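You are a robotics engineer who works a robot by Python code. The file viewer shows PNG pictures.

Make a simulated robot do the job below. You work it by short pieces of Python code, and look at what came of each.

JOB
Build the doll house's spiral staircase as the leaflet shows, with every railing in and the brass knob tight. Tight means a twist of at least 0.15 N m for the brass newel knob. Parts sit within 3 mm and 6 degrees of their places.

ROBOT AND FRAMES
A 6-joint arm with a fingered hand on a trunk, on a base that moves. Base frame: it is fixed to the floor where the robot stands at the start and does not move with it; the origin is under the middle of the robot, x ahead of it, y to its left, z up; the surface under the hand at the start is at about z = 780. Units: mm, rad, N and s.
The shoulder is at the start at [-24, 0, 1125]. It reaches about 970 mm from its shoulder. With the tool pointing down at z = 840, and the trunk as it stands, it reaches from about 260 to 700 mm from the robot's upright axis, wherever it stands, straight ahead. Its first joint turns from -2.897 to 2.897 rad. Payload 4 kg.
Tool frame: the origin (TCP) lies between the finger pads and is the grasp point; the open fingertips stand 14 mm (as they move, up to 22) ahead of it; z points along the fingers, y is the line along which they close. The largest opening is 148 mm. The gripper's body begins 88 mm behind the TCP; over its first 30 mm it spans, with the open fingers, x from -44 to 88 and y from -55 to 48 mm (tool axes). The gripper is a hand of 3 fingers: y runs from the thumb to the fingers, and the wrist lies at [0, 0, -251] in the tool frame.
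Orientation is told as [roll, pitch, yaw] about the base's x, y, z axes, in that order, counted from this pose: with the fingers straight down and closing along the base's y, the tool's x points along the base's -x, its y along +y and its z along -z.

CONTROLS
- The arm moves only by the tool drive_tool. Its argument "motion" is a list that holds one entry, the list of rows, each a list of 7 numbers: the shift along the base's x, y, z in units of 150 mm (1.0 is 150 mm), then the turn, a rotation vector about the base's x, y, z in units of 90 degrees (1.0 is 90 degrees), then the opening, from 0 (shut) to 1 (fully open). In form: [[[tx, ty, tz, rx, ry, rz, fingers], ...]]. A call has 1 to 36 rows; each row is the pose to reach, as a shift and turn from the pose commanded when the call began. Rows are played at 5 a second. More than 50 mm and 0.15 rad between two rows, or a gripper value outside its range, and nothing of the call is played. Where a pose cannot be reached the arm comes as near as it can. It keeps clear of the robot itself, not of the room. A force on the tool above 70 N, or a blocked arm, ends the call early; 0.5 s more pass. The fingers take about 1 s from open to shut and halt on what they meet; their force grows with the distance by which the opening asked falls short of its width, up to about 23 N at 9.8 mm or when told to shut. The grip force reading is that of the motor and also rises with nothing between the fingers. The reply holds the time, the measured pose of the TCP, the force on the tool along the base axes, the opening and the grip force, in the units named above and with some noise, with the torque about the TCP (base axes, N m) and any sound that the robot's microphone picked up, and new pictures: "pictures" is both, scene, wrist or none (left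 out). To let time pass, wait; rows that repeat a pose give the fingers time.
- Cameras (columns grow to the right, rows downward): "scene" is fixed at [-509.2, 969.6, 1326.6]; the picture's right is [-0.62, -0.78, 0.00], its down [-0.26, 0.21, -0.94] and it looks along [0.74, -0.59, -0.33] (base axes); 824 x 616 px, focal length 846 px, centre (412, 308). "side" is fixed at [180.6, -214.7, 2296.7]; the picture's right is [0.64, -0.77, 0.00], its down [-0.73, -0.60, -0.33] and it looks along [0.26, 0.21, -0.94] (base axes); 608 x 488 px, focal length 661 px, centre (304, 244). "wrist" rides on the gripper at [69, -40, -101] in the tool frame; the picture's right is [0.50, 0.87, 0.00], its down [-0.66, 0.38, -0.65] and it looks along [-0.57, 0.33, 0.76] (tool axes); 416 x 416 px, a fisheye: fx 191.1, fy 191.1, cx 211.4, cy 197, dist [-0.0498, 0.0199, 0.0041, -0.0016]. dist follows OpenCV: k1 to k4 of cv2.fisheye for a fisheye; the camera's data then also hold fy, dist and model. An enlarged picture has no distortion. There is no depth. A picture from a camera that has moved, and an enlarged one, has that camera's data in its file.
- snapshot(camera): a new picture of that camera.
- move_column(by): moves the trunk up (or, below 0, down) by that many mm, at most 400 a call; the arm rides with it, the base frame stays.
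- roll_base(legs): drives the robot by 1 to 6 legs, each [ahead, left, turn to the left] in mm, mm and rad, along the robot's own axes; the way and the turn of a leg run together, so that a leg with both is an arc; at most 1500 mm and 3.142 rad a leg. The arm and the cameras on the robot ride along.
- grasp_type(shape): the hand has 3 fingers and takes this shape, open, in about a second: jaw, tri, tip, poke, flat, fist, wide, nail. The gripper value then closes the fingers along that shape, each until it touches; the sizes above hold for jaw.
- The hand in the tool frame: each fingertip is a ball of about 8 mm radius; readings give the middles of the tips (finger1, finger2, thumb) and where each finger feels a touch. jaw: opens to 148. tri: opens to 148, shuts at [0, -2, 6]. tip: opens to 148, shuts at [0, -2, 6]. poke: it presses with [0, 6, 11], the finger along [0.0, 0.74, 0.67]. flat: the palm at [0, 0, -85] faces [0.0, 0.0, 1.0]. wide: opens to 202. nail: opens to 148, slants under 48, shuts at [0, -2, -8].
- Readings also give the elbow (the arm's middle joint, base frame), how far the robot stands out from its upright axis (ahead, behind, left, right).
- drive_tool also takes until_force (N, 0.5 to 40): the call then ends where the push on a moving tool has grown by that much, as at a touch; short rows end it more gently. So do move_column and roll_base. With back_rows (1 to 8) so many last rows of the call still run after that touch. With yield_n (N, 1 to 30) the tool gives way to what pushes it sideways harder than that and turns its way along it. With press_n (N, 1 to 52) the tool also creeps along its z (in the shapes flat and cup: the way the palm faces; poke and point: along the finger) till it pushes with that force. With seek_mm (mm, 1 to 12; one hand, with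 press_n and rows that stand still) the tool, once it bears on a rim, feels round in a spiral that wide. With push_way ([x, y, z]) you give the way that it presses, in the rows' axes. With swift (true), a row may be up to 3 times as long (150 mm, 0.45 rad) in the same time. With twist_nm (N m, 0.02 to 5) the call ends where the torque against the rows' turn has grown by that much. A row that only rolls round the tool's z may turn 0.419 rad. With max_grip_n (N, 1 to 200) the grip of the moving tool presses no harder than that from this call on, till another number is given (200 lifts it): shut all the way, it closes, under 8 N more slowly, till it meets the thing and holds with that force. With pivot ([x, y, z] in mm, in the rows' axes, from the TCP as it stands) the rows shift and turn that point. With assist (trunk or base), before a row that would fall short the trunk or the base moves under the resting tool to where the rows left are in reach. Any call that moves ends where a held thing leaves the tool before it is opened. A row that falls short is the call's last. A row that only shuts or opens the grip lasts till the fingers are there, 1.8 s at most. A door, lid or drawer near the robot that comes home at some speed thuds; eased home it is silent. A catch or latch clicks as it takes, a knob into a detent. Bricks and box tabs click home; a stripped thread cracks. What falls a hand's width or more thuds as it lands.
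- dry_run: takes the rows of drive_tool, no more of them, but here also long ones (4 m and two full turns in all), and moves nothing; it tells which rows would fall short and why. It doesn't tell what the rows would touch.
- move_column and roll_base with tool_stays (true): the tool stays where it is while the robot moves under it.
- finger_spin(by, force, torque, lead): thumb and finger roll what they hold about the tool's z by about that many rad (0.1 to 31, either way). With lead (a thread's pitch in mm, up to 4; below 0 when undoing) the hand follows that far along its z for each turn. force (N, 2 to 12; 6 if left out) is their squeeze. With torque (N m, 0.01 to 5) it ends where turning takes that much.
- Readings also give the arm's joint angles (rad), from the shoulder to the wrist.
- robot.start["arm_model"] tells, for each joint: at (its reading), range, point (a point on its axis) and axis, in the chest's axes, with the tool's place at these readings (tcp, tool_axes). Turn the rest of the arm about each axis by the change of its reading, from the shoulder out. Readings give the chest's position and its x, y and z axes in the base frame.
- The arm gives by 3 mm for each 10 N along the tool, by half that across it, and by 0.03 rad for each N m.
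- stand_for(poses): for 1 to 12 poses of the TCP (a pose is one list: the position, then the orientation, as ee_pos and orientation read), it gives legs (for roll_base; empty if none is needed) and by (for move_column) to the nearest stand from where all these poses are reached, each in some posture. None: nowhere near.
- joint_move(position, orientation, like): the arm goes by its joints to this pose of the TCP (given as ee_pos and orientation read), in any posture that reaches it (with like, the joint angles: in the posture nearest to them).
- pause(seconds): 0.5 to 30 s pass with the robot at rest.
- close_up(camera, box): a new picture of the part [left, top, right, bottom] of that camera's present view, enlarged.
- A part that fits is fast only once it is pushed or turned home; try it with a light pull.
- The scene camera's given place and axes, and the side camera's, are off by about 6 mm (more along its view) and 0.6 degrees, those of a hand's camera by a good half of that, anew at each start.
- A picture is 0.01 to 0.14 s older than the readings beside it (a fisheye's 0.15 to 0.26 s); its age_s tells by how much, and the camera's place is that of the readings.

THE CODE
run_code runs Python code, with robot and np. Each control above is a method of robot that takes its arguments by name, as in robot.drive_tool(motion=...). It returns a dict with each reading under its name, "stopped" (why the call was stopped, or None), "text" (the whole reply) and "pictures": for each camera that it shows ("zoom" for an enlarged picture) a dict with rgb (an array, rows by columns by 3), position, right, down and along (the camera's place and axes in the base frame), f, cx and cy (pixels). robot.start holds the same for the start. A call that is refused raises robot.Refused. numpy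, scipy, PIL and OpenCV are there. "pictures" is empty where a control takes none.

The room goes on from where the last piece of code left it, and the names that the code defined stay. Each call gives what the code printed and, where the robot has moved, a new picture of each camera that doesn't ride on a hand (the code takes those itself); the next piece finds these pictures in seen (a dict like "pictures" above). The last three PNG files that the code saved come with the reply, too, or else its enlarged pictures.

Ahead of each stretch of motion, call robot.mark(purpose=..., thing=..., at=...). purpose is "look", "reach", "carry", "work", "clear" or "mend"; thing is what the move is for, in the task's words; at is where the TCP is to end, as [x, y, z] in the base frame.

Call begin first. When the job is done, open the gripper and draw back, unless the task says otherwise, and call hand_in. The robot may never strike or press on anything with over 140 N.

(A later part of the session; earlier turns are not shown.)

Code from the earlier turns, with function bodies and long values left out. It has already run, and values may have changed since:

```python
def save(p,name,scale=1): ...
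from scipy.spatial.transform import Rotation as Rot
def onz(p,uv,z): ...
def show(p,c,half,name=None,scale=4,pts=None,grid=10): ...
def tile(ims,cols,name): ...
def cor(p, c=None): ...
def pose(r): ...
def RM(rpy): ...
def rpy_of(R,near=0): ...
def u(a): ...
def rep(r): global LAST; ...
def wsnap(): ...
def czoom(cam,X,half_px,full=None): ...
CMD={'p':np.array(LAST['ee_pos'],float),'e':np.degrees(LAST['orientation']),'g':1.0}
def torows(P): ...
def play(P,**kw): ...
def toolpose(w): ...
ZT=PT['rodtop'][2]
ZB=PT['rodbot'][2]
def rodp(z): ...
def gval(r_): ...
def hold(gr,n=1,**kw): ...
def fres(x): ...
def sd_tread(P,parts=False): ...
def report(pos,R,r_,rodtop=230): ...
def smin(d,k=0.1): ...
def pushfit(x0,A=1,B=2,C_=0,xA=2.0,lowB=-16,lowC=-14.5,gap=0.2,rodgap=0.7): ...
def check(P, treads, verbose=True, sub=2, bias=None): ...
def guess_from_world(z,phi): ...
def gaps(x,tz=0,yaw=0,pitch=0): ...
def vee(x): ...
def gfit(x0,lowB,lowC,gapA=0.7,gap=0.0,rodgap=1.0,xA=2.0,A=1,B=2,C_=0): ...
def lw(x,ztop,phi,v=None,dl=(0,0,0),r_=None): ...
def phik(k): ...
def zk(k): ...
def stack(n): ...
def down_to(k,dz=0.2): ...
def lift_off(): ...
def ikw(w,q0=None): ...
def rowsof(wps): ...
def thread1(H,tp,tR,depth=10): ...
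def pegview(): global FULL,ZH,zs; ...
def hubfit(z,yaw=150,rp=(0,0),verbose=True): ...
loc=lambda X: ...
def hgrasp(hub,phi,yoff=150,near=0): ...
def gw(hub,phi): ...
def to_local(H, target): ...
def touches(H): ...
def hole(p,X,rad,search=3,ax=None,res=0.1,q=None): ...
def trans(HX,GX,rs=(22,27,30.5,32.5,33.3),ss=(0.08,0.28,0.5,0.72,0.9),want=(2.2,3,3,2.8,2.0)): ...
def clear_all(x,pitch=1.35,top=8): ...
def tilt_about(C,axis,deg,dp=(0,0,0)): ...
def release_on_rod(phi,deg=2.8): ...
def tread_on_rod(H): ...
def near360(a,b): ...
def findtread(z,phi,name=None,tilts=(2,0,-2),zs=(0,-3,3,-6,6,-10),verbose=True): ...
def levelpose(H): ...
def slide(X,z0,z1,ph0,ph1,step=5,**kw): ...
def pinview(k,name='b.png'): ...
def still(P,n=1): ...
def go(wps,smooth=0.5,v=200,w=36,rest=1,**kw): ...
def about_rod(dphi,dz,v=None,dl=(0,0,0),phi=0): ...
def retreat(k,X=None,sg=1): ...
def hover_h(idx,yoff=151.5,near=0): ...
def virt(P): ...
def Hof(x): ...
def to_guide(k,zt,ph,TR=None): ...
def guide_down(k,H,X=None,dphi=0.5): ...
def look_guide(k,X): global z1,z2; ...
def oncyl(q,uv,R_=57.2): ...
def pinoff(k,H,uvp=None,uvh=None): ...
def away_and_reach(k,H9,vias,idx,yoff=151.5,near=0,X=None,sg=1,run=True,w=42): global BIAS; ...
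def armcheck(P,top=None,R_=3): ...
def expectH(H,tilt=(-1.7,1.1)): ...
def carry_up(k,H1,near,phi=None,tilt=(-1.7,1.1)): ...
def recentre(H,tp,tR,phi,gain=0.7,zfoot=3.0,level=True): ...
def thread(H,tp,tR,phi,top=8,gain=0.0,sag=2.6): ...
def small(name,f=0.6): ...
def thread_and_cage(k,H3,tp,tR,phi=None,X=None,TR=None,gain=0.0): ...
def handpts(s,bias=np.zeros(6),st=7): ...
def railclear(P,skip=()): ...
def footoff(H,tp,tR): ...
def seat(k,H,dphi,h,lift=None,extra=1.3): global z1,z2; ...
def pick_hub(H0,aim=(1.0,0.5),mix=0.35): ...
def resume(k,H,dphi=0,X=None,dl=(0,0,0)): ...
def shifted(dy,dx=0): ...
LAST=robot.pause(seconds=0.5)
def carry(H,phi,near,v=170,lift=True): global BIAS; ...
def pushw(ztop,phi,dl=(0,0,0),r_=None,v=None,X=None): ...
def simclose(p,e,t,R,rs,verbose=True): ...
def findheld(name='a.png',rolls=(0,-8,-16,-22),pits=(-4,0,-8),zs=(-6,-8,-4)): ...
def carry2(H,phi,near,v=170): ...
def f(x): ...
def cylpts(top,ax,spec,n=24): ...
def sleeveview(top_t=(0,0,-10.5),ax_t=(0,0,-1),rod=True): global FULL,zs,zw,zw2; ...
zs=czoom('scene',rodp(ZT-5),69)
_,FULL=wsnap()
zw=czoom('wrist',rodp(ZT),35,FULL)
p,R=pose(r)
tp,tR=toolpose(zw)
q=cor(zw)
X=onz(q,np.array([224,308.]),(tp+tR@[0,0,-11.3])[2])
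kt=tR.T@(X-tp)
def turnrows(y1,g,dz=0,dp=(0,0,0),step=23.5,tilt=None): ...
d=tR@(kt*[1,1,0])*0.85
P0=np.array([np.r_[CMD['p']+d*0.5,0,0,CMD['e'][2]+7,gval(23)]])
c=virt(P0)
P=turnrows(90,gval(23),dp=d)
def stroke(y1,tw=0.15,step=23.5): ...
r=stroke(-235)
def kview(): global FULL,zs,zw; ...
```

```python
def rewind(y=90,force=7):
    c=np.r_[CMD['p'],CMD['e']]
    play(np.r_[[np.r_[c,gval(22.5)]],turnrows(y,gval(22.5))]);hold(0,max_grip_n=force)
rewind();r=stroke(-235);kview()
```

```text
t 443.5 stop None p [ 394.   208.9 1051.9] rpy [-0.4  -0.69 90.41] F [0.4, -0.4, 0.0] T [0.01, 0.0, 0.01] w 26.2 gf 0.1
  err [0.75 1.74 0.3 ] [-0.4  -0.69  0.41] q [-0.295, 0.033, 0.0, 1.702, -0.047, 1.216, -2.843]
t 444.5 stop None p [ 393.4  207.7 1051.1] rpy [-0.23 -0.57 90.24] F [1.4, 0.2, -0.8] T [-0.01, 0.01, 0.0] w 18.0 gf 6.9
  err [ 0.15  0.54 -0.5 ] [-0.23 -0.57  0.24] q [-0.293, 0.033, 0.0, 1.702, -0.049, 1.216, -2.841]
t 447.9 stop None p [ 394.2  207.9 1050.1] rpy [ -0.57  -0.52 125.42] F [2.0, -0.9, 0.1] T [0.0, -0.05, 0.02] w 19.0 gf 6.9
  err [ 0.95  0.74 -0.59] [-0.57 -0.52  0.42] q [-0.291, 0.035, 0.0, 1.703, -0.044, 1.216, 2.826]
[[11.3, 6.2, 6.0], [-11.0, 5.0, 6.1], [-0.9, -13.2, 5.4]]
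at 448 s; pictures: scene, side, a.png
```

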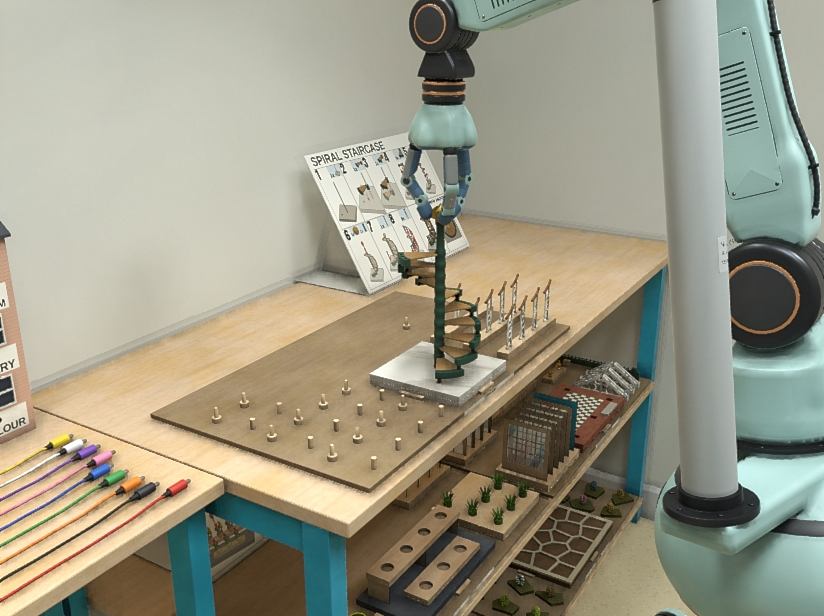

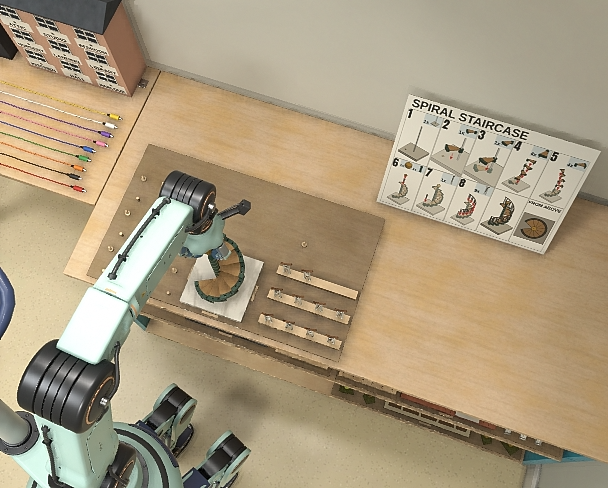

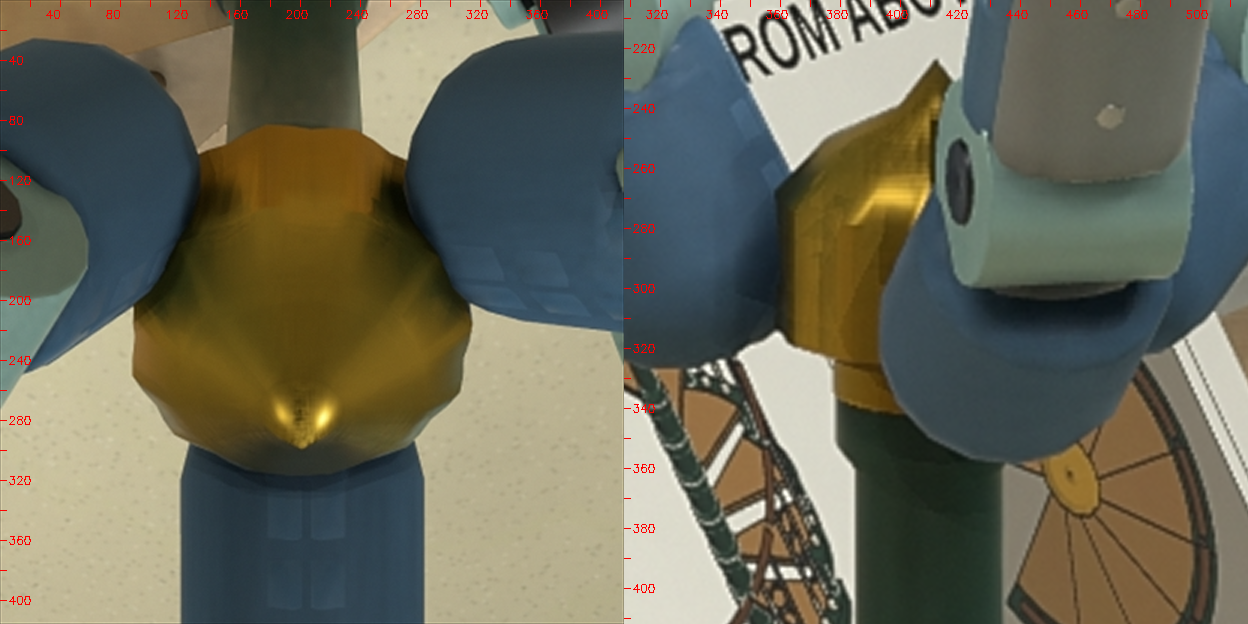

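```python
rewind(force=8);r=stroke(-235,tw=0.1,step=11);kview();print(r['text'])
```

```text
t 452.0 stop None p [ 393.9  207.9 1050.6] rpy [-0.23 -0.34 90.41] F [-0.1, -0.5, -0.6] T [0.02, 0.03, -0.01] w 29.2 gf 0.0
  err [ 0.65  0.74 -0.09] [-0.23 -0.34  0.41] q [-0.297, 0.035, 0.0, 1.703, -0.054, 1.216, -2.841]
t 452.8 stop None p [ 394.   208.  1050.3] rpy [-0.29 -0.4  90.36] F [-0.5, 0.2, 0.0] T [-0.02, 0.0, 0.0] w 20.4 gf 8.2
  err [ 0.75  0.84 -0.39] [-0.29 -0.4   0.36] q [-0.297, 0.035, 0.0, 1.703, -0.054, 1.216, -2.836]
t 459.6 stop None p [ 394.   207.8 1049.6] rpy [ -0.46  -0.57 125.76] F [-0.2, -0.8, 1.0] T [0.03, 0.02, 0.07] w 21.0 gf 7.9
  err [ 0.75  0.64 -0.19] [-0.46 -0.57  0.76] q [-0.291, 0.037, 0.0, 1.703, -0.044, 1.216, 2.82]
[[10.7, 5.0, 6.5], [-10.5, 7.4, 6.5], [0.3, -13.0, 5.6]]
t: 459.6
ee_pos: [394.0, 207.8, 1049.6]
orientation: [-0.008, -0.01, 2.195]
force: [-0.2, -0.8, 1.0]
torque: [0.03, 0.02, 0.07]
grip_width: 21.0
gripper_force: 7.9
shape: tip
fingertips: [[16.3, 7.7, 5.9], [-15.1, 8.5, 5.8], [-0.4, -19.2, 5.7]]
touch: [[10.7, 5.0, 6.5], [-10.5, 7.4, 6.5], [0.3, -13.0, 5.6]]
joint angles: [-0.291, 0.037, 0.0, 1.703, -0.044, 1.216, 2.82]
elbow: [66.8, 105.1, 1381.7]
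joints allow a turn about the tool's z of: [0.175, -5.76]
trunk travel left (down, up): [-176.0, 141.0]
robot x, y, heading: [-9.8, 88.2, -0.003]
stands out: [504.0, 313.0, 336.0, 260.0]
chest position: [-78.1, 90.6, 1030.9]
chest axes: [[0.9823, 0.0, -0.1873], [0.0, 1.0, 0.0], [0.1873, 0.0, 0.9823]]
stops so far: 1, the hardest at 78 N
at 460 s; pictures: scene, side, a.png
```

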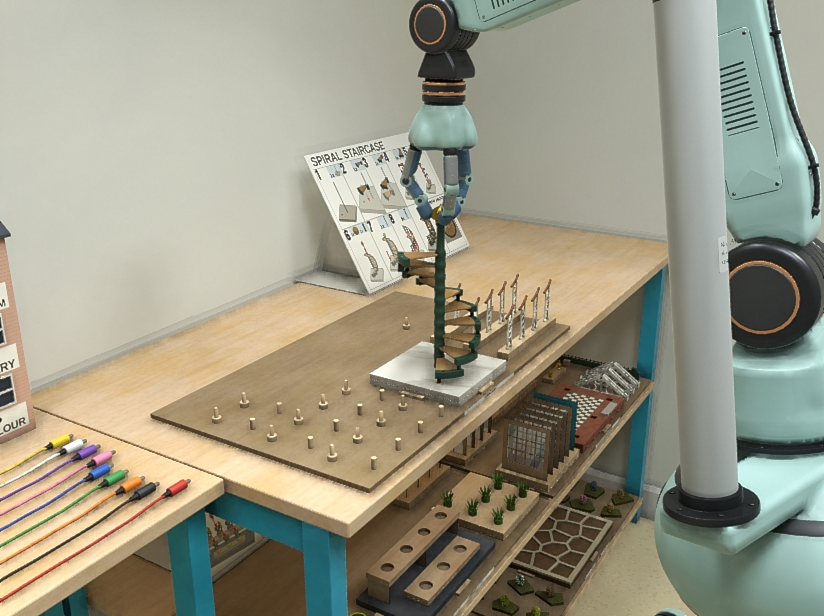

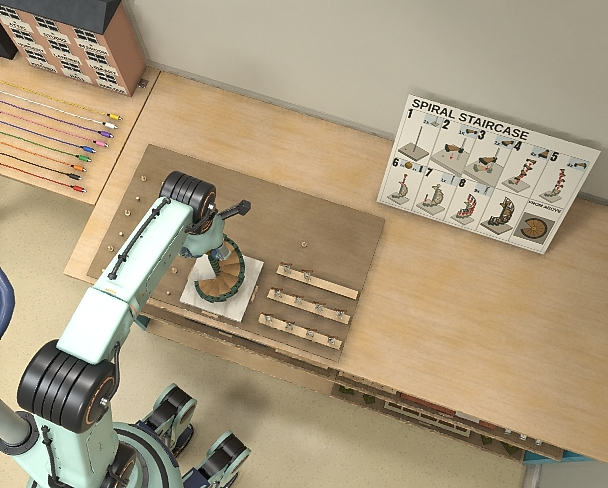

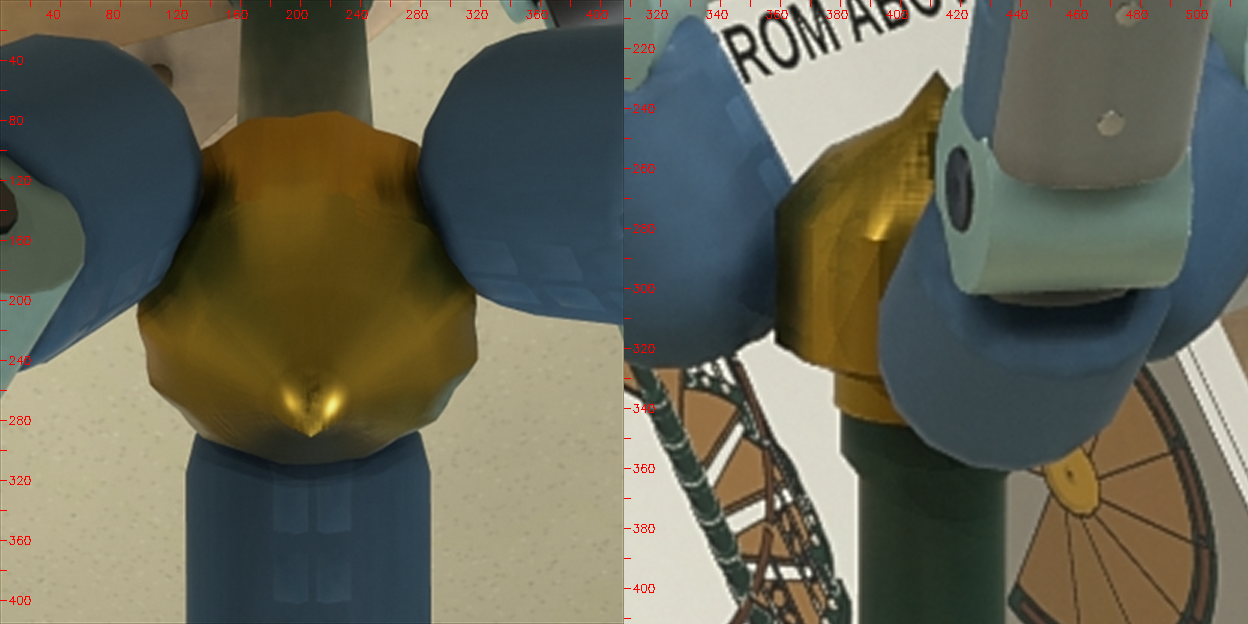

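```python
rewind(y=40,force=15);t0=LAST['torque'];print(t0)
r=stroke(-140,tw=0.21,step=5.2);print(r['text'])
r2=robot.pause(seconds=0.8);print(r2['text'][:260]);kview()
```

```text
t 463.8 stop None p [ 394.1  207.4 1050.2] rpy [-0.34 -0.4  40.57] F [-0.1, 0.6, -0.9] T [0.01, -0.04, 0.0] w 27.7 gf 0.1
  err [0.85 0.24 0.41] [-0.34 -0.4   0.57] q [-0.3, 0.033, 0.0, 1.707, -0.063, 1.213, -1.96]
t 465.3 stop None p [ 393.9  207.5 1048.6] rpy [-0.34 -0.4  40.57] F [0.5, 1.7, 0.2] T [-0.02, -0.01, 0.0] w 21.1 gf 15.1
  err [ 0.65  0.34 -1.19] [-0.34 -0.4   0.57] q [-0.3, 0.035, 0.0, 1.707, -0.063, 1.211, -1.96]
[-0.02, -0.01, 0.0]
t 472.2 stop stopped in row 21: the torque grew by the amount asked; the commanded pose is now the measured one p [ 393.5  208.7 1049.6] rpy [ -0.46  -0.46 -63.14] F [0.8, 2.2, 0.4] T [0.0, -0.04, 0.18] w 20.4 gf 14.8
t: 472.2
ee_pos: [393.5, 208.7, 1049.6]
orientation: [-0.008, -0.008, -1.102]
force: [0.8, 2.2, 0.4]
torque: [0.0, -0.04, 0.18]
grip_width: 20.4
gripper_force: 14.8
shape: tip
fingertips: [[13.9, 8.3, 5.0], [-16.1, 9.2, 5.9], [0.1, -17.1, 5.0]]
touch: [[10.4, 5.5, 5.4], [-12.2, 6.8, 6.3], [-1.0, -12.1, 5.1]]
joint angles: [-0.307, 0.045, 0.0, 1.693, -0.07, 1.23, -0.143]
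elbow: [73.9, 108.0, 1382.0
[[10.4, 5.5, 5.4], [-12.2, 6.8, 6.3], [-1.0, -12.1, 5.1]]
t: 472.2
ee_pos: [393.5, 208.7, 1049.6]
orientation: [-0.008, -0.008, -1.102]
force: [0.8, 2.2, 0.4]
torque: [0.0, -0.04, 0.18]
grip_width: 20.4
gripper_force: 14.8
shape: tip
fingertips: [[13.9, 8.3, 5.0], [-16.1, 9.2, 5.9], [0.1, -17.1, 5.0]]
touch: [[10.4, 5.5, 5.4], [-12.2, 6.8, 6.3], [-1.0, -12.1, 5.1]]
joint angles: [-0.307, 0.045, 0.0, 1.693, -0.07, 1.23, -0.143]
elbow: [73.9, 108.0, 1382.0]
joints allow a turn about the tool's z of: [3.142, -2.793]
trunk travel left (down, up): [-176.0, 141.0]
robot x, y, heading: [-9.8, 88.2, -0.003]
stands out: [459.0, 313.0, 337.0, 260.0]
chest position: [-78.1, 90.7, 1031.0]
chest axes: [[0.9823, -0.0001, -0.1874], [0.0, 1.0, -0.0001], [0.1874, 0.0001, 0.9823]]
stops so far: 1, the hardest at 78 N
stopped in row 21: the torque grew by the amount asked; the commanded pose is now the measured one
t: 473.0
ee_pos: [393.5, 208.7, 1049.6]
orientation: [-0.008, -0.008, -1.102]
force: [1.0, 0.8, -0.6]
mean force: [0.98, 1.01, 0.33]
torque: [0.03, -0.05, 0.16]
grip_width: 20.4
gripper_force: 15.3
shape: tip
fingertips: [[13.9, 8.3, 5.0], [-16.1, 9.2, 5.9], [
at 473 s; pictures: scene, side, a.png
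```

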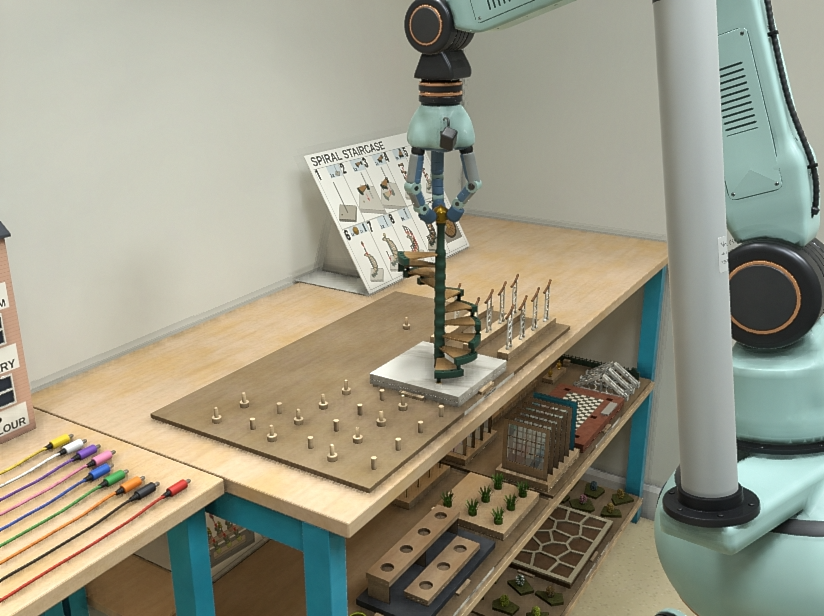

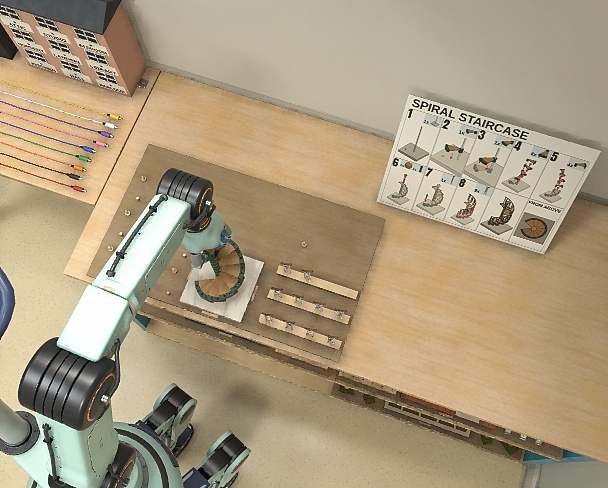

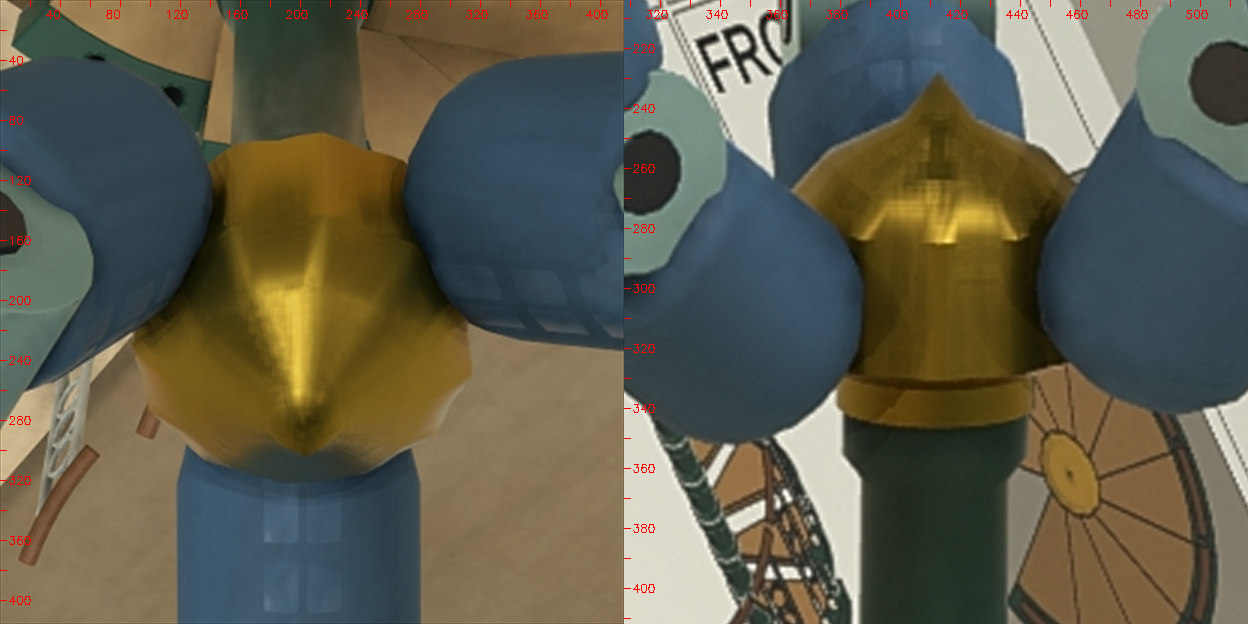

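```python
r=stroke(CMD['e'][2]-35,tw=0.16,step=5);print(r['text'][:200], r.get('sound'));print([l for l in r['text'].split('\n') if 'sound' in l or 'heard' in l])
kview()
```

```text
t 476.5 stop None p [ 391.   207.9 1051.8] rpy [ -0.23  -0.86 -98.78] F [-3.8, 3.5, 5.0] T [-0.04, 0.06, 0.0] w 10.8 gf 14.6
  err [-2.5 -0.8  2.3] [-0.12 -0.22 -0.64] q [-0.309, 0.044, 0.0, 1.689, -0.072, 1.241, 0.48]
[[-0.1, 5.7, 3.4], None, None]
t: 476.5
ee_pos: [391.0, 207.9, 1051.8]
orientation: [-0.004, -0.015, -1.724]
force: [-3.8, 3.5, 5.0]
torque: [-0.04, 0.06, 0.0]
grip_width: 10.8
gripper_force: 14.6
shape: tip
fingertips: [[5.1, 5.6, None
[]
at 476 s; pictures: scene, side, a.png
```

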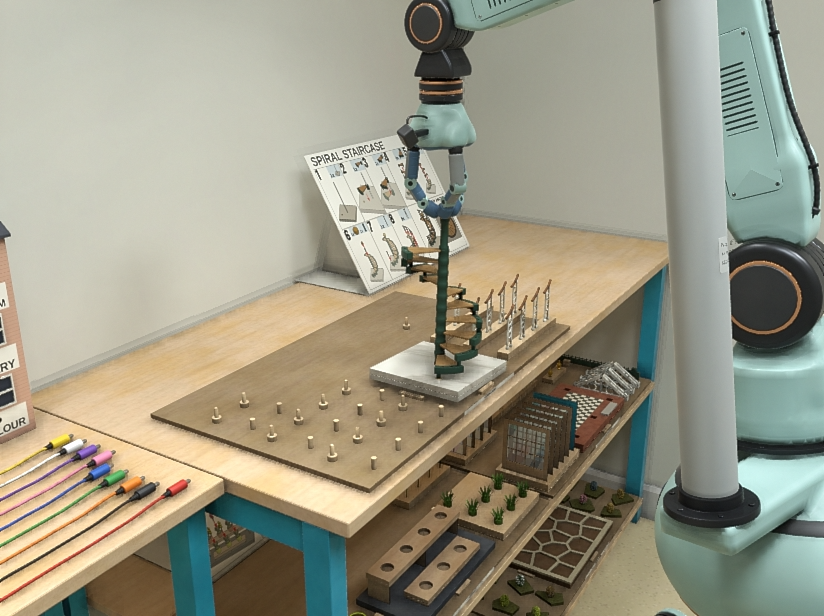

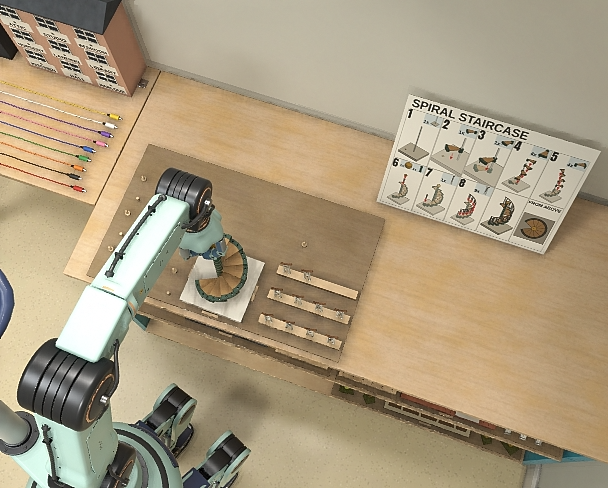

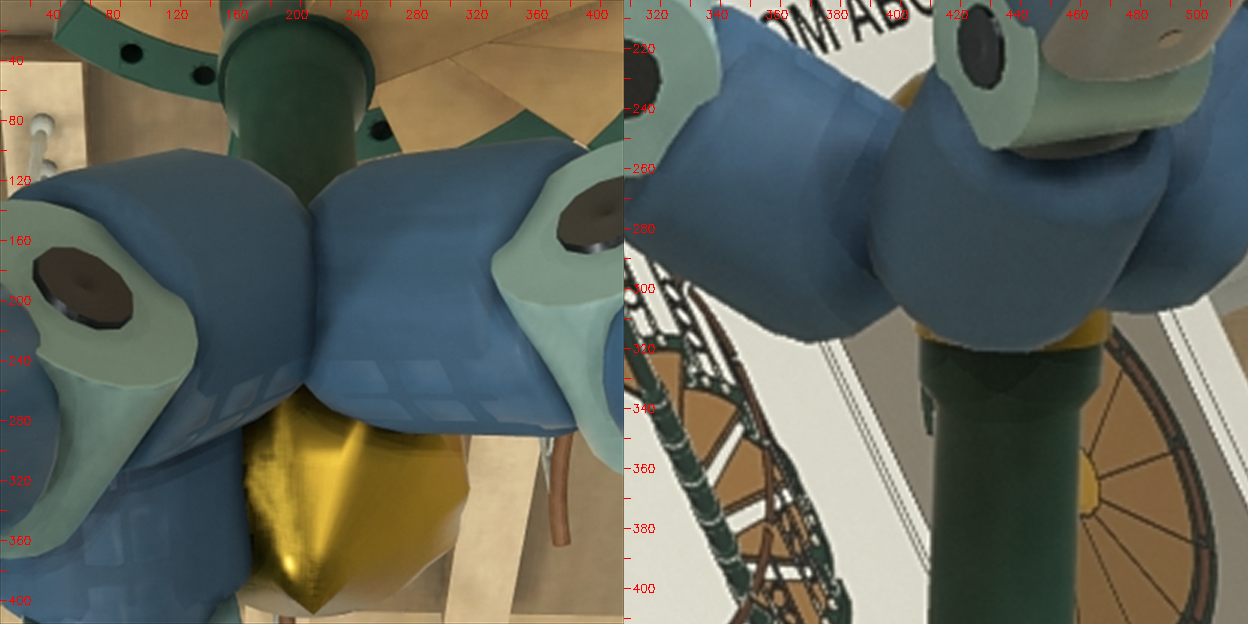

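```python
print(LAST['text'])
z=czoom('scene',rodp(900),138);save(z,'a.png',1.5)
z=czoom('scene',rodp(ZB),100);B_=cor(z);save(z,'b.png',1.5)
z=czoom('side',rodp(ZB+40),76);save(z,'c.png',1.8)
```

```text
t: 476.5
ee_pos: [391.0, 207.9, 1051.8]
orientation: [-0.004, -0.015, -1.724]
force: [-3.8, 3.5, 5.0]
torque: [-0.04, 0.06, 0.0]
grip_width: 10.8
gripper_force: 14.6
shape: tip
fingertips: [[5.1, 5.6, 1.8], [-10.0, -10.5, 0.3], [-0.3, -5.3, 2.5]]
touch: [[-0.1, 5.7, 3.4], -, -]
joint angles: [-0.309, 0.044, 0.0, 1.689, -0.072, 1.241, 0.48]
elbow: [71.6, 107.3, 1382.9]
joints allow a turn about the tool's z of: [2.443, -3.491]
trunk travel left (down, up): [-176.0, 141.0]
robot x, y, heading: [-9.8, 88.2, -0.003]
stands out: [452.0, 313.0, 337.0, 260.0]
chest position: [-78.9, 90.8, 1030.7]
chest axes: [[0.9825, 0.0, -0.1865], [0.0, 1.0, -0.0003], [0.1865, 0.0003, 0.9825]]
stops so far: 1, the hardest at 78 N
at 476 s; pictures: a.png, b.png, c.png
```

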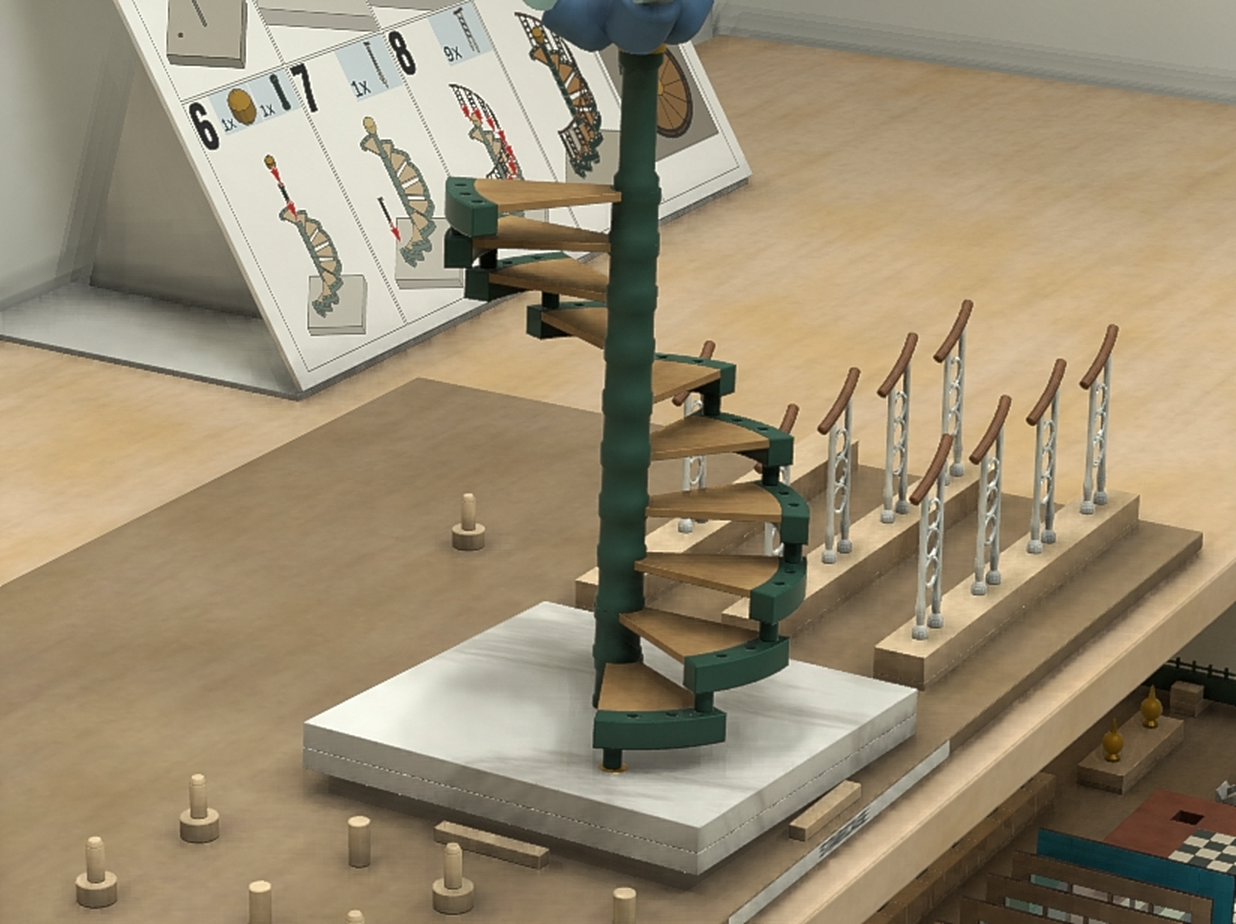

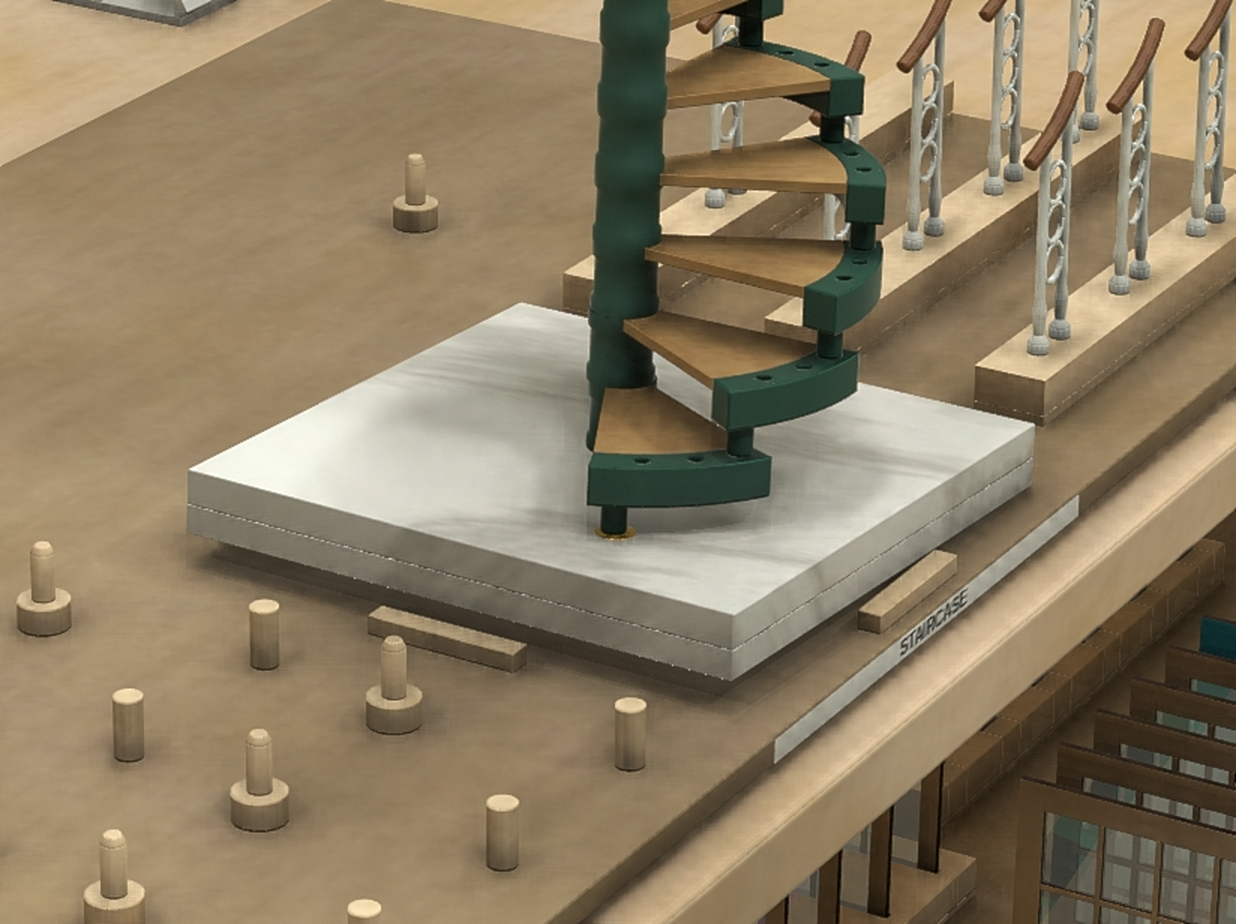

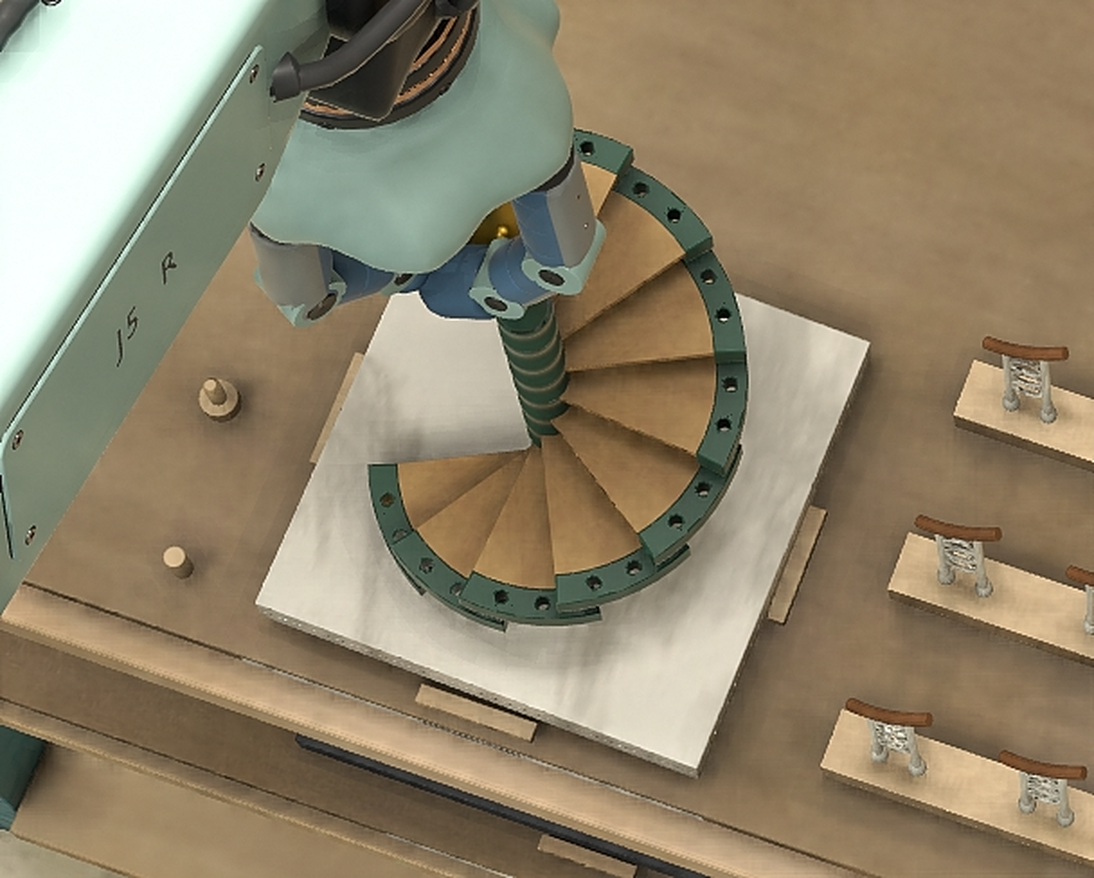

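```python
robot.mark(purpose='mend',thing='staircase: let the tipped base down again',at=(CMD['p']+15*u(115)).tolist())
p=CMD['p'].copy();print(CMD)
r=go([(p+8*u(113)+[0,0,-0.5],None,0,9),(p+15*u(115)+[0,0,-0.5],None,0,6)],0.3,rest=2);print(r['text'][:420])
z=czoom('scene',rodp(900),138);save(z,'b.png',1.5);kview()
```

```text
{'p': array([ 393.5,  208.7, 1049.5]), 'e': array([ -0.11,  -0.64, -98.14]), 'g': np.float64(0.0)}
t 478.1 stop stopped in row 6: the held thing left the tool; the commanded pose is now the measured one p [ 386.1  214.9 1053.5] rpy [ -0.34  -0.74 -98.89] F [-5.0, 2.3, 0.5] T [-0.04, 0.02, -0.03] w 0.0 gf 14.8
t: 478.1
ee_pos: [386.1, 214.9, 1053.5]
orientation: [-0.006, -0.013, -1.726]
force: [-5.0, 2.3, 0.5]
torque: [-0.04, 0.02, -0.03]
grip_width: 0.0
gripper_force: 14.8
shape: tip
fingertips: [[6.8, 5.0, 4.1], [-10.6, -7.4, 3.2], [0.2, -4.3, 4.7]]
joint angles: [-0.328, 0.038, 0.0, 1.695, -0.073, 1.243, 0.501]
elbow: [68.3, 108.5, 1381.4]
joints allow a turn about the tool's z of: [2.443, -3.491]
tr
t: 478.1
ee_pos: [386.1, 214.9, 1053.5]
orientation: [-0.006, -0.013, -1.726]
force: [-5.0, 2.3, 0.5]
torque: [-0.04, 0.02, -0.03]
grip_width: 0.0
gripper_force: 14.8
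shape: tip
fingertips: [[6.8, 5.0, 4.1], [-10.6, -7.4, 3.2], [0.2, -4.3, 4.7]]
joint angles: [-0.328, 0.038, 0.0, 1.695, -0.073, 1.243, 0.501]
elbow: [68.3, 108.5, 1381.4]
joints allow a turn about the tool's z of: [2.443, -3.491]
trunk travel left (dow
at 478 s; pictures: scene, side, b.png, a.png
```

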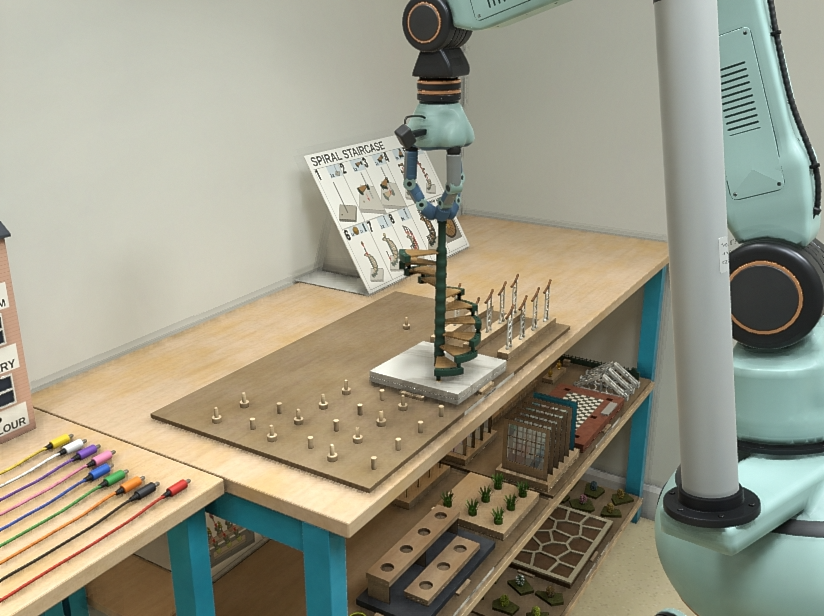

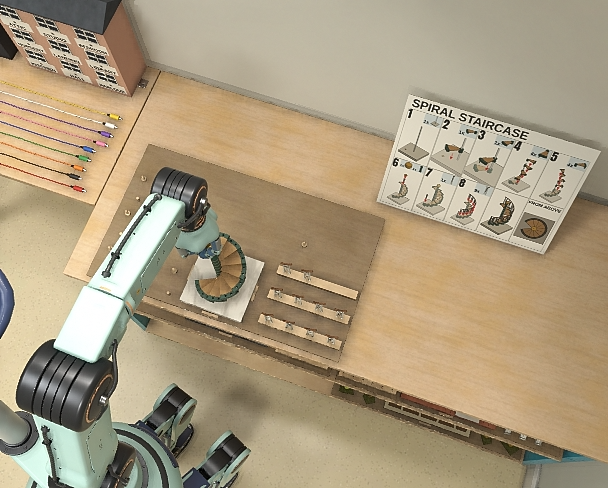

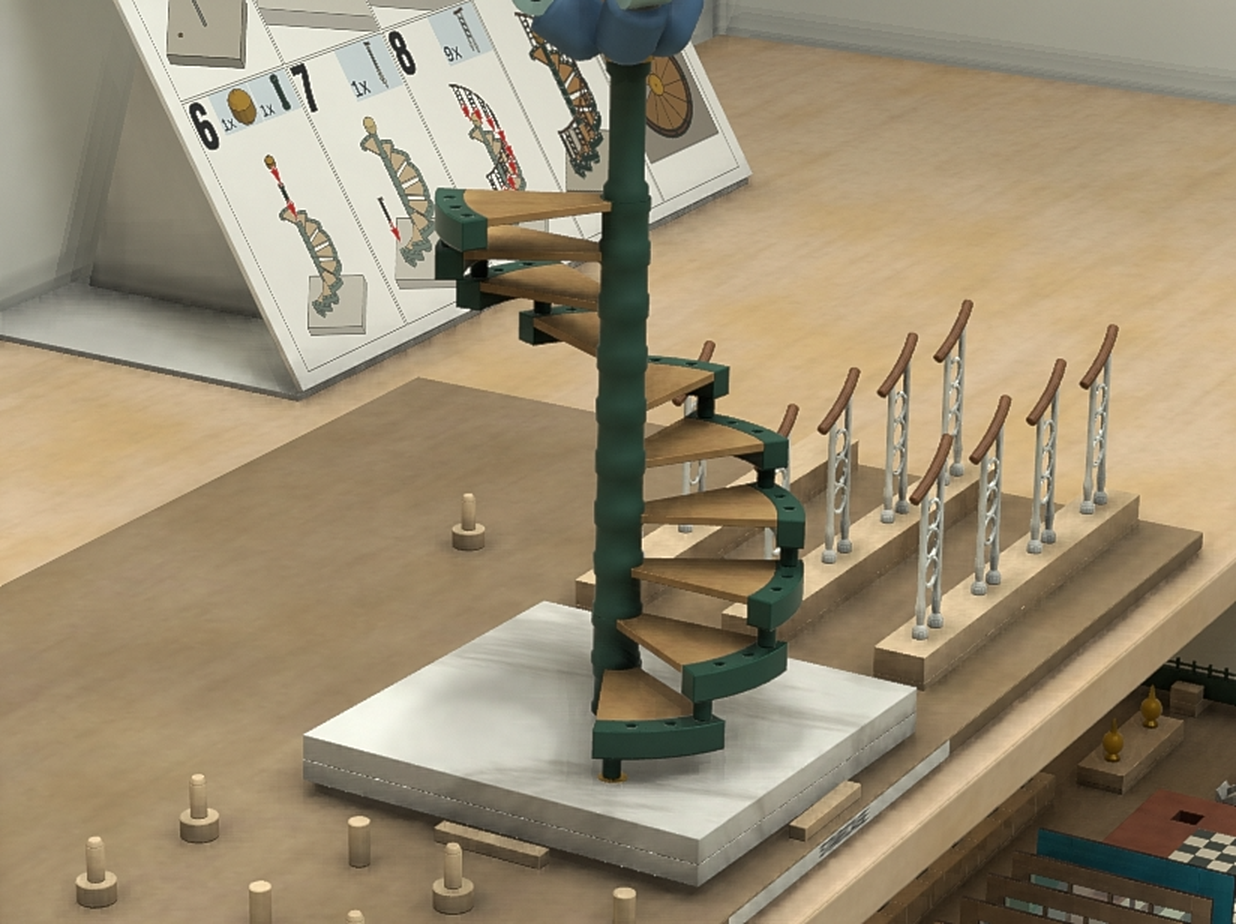

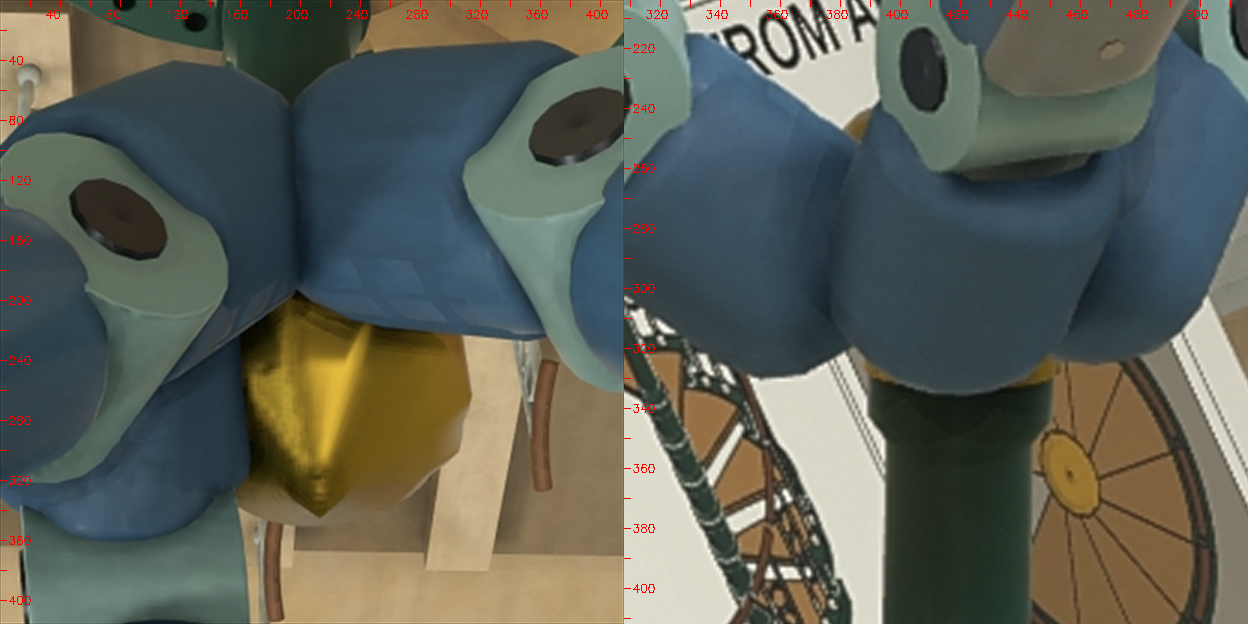

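```python
p=CMD['p'].copy()
r=go([(p+12*u(130)+[0,0,-1],None,0,7)],0.3,rest=2);print(r['text'][:420])
z=czoom('scene',rodp(900),138);save(z,'b.png',1.5);kview()
```

```text
t 481.5 stop None p [ 382.3  224.1 1050.6] rpy [ -0.23  -0.69 -98.66] F [0.3, -0.6, 1.7] T [-0.05, 0.0, 0.01] w 0.0 gf 15.2
  err [ 3.91  0.01 -1.9 ] [0.11 0.06 0.23] q [-0.353, 0.031, 0.0, 1.712, -0.079, 1.23, 0.525]
t: 481.5
ee_pos: [382.3, 224.1, 1050.6]
orientation: [-0.004, -0.012, -1.722]
force: [0.3, -0.6, 1.7]
mean force: [-0.27, 0.07, 0.21]
torque: [-0.05, 0.0, 0.01]
grip_width: 0.0
gripper_force: 15.2
shape: tip
fingertips: [[5.3, 6.4, 4.1], [-9.5, -6.8, 2.5], [0.4, -1.9, 5.2]]
joint angles: [-0.353, 0.031, 0.0, 1.712, -0.079, 1.23, 0.525]
elbow: [66.6, 109.4, 1382.3]
joints allow a turn about the tool's z of: [2.443, -3
at 481 s; pictures: scene, side, b.png, a.png
```

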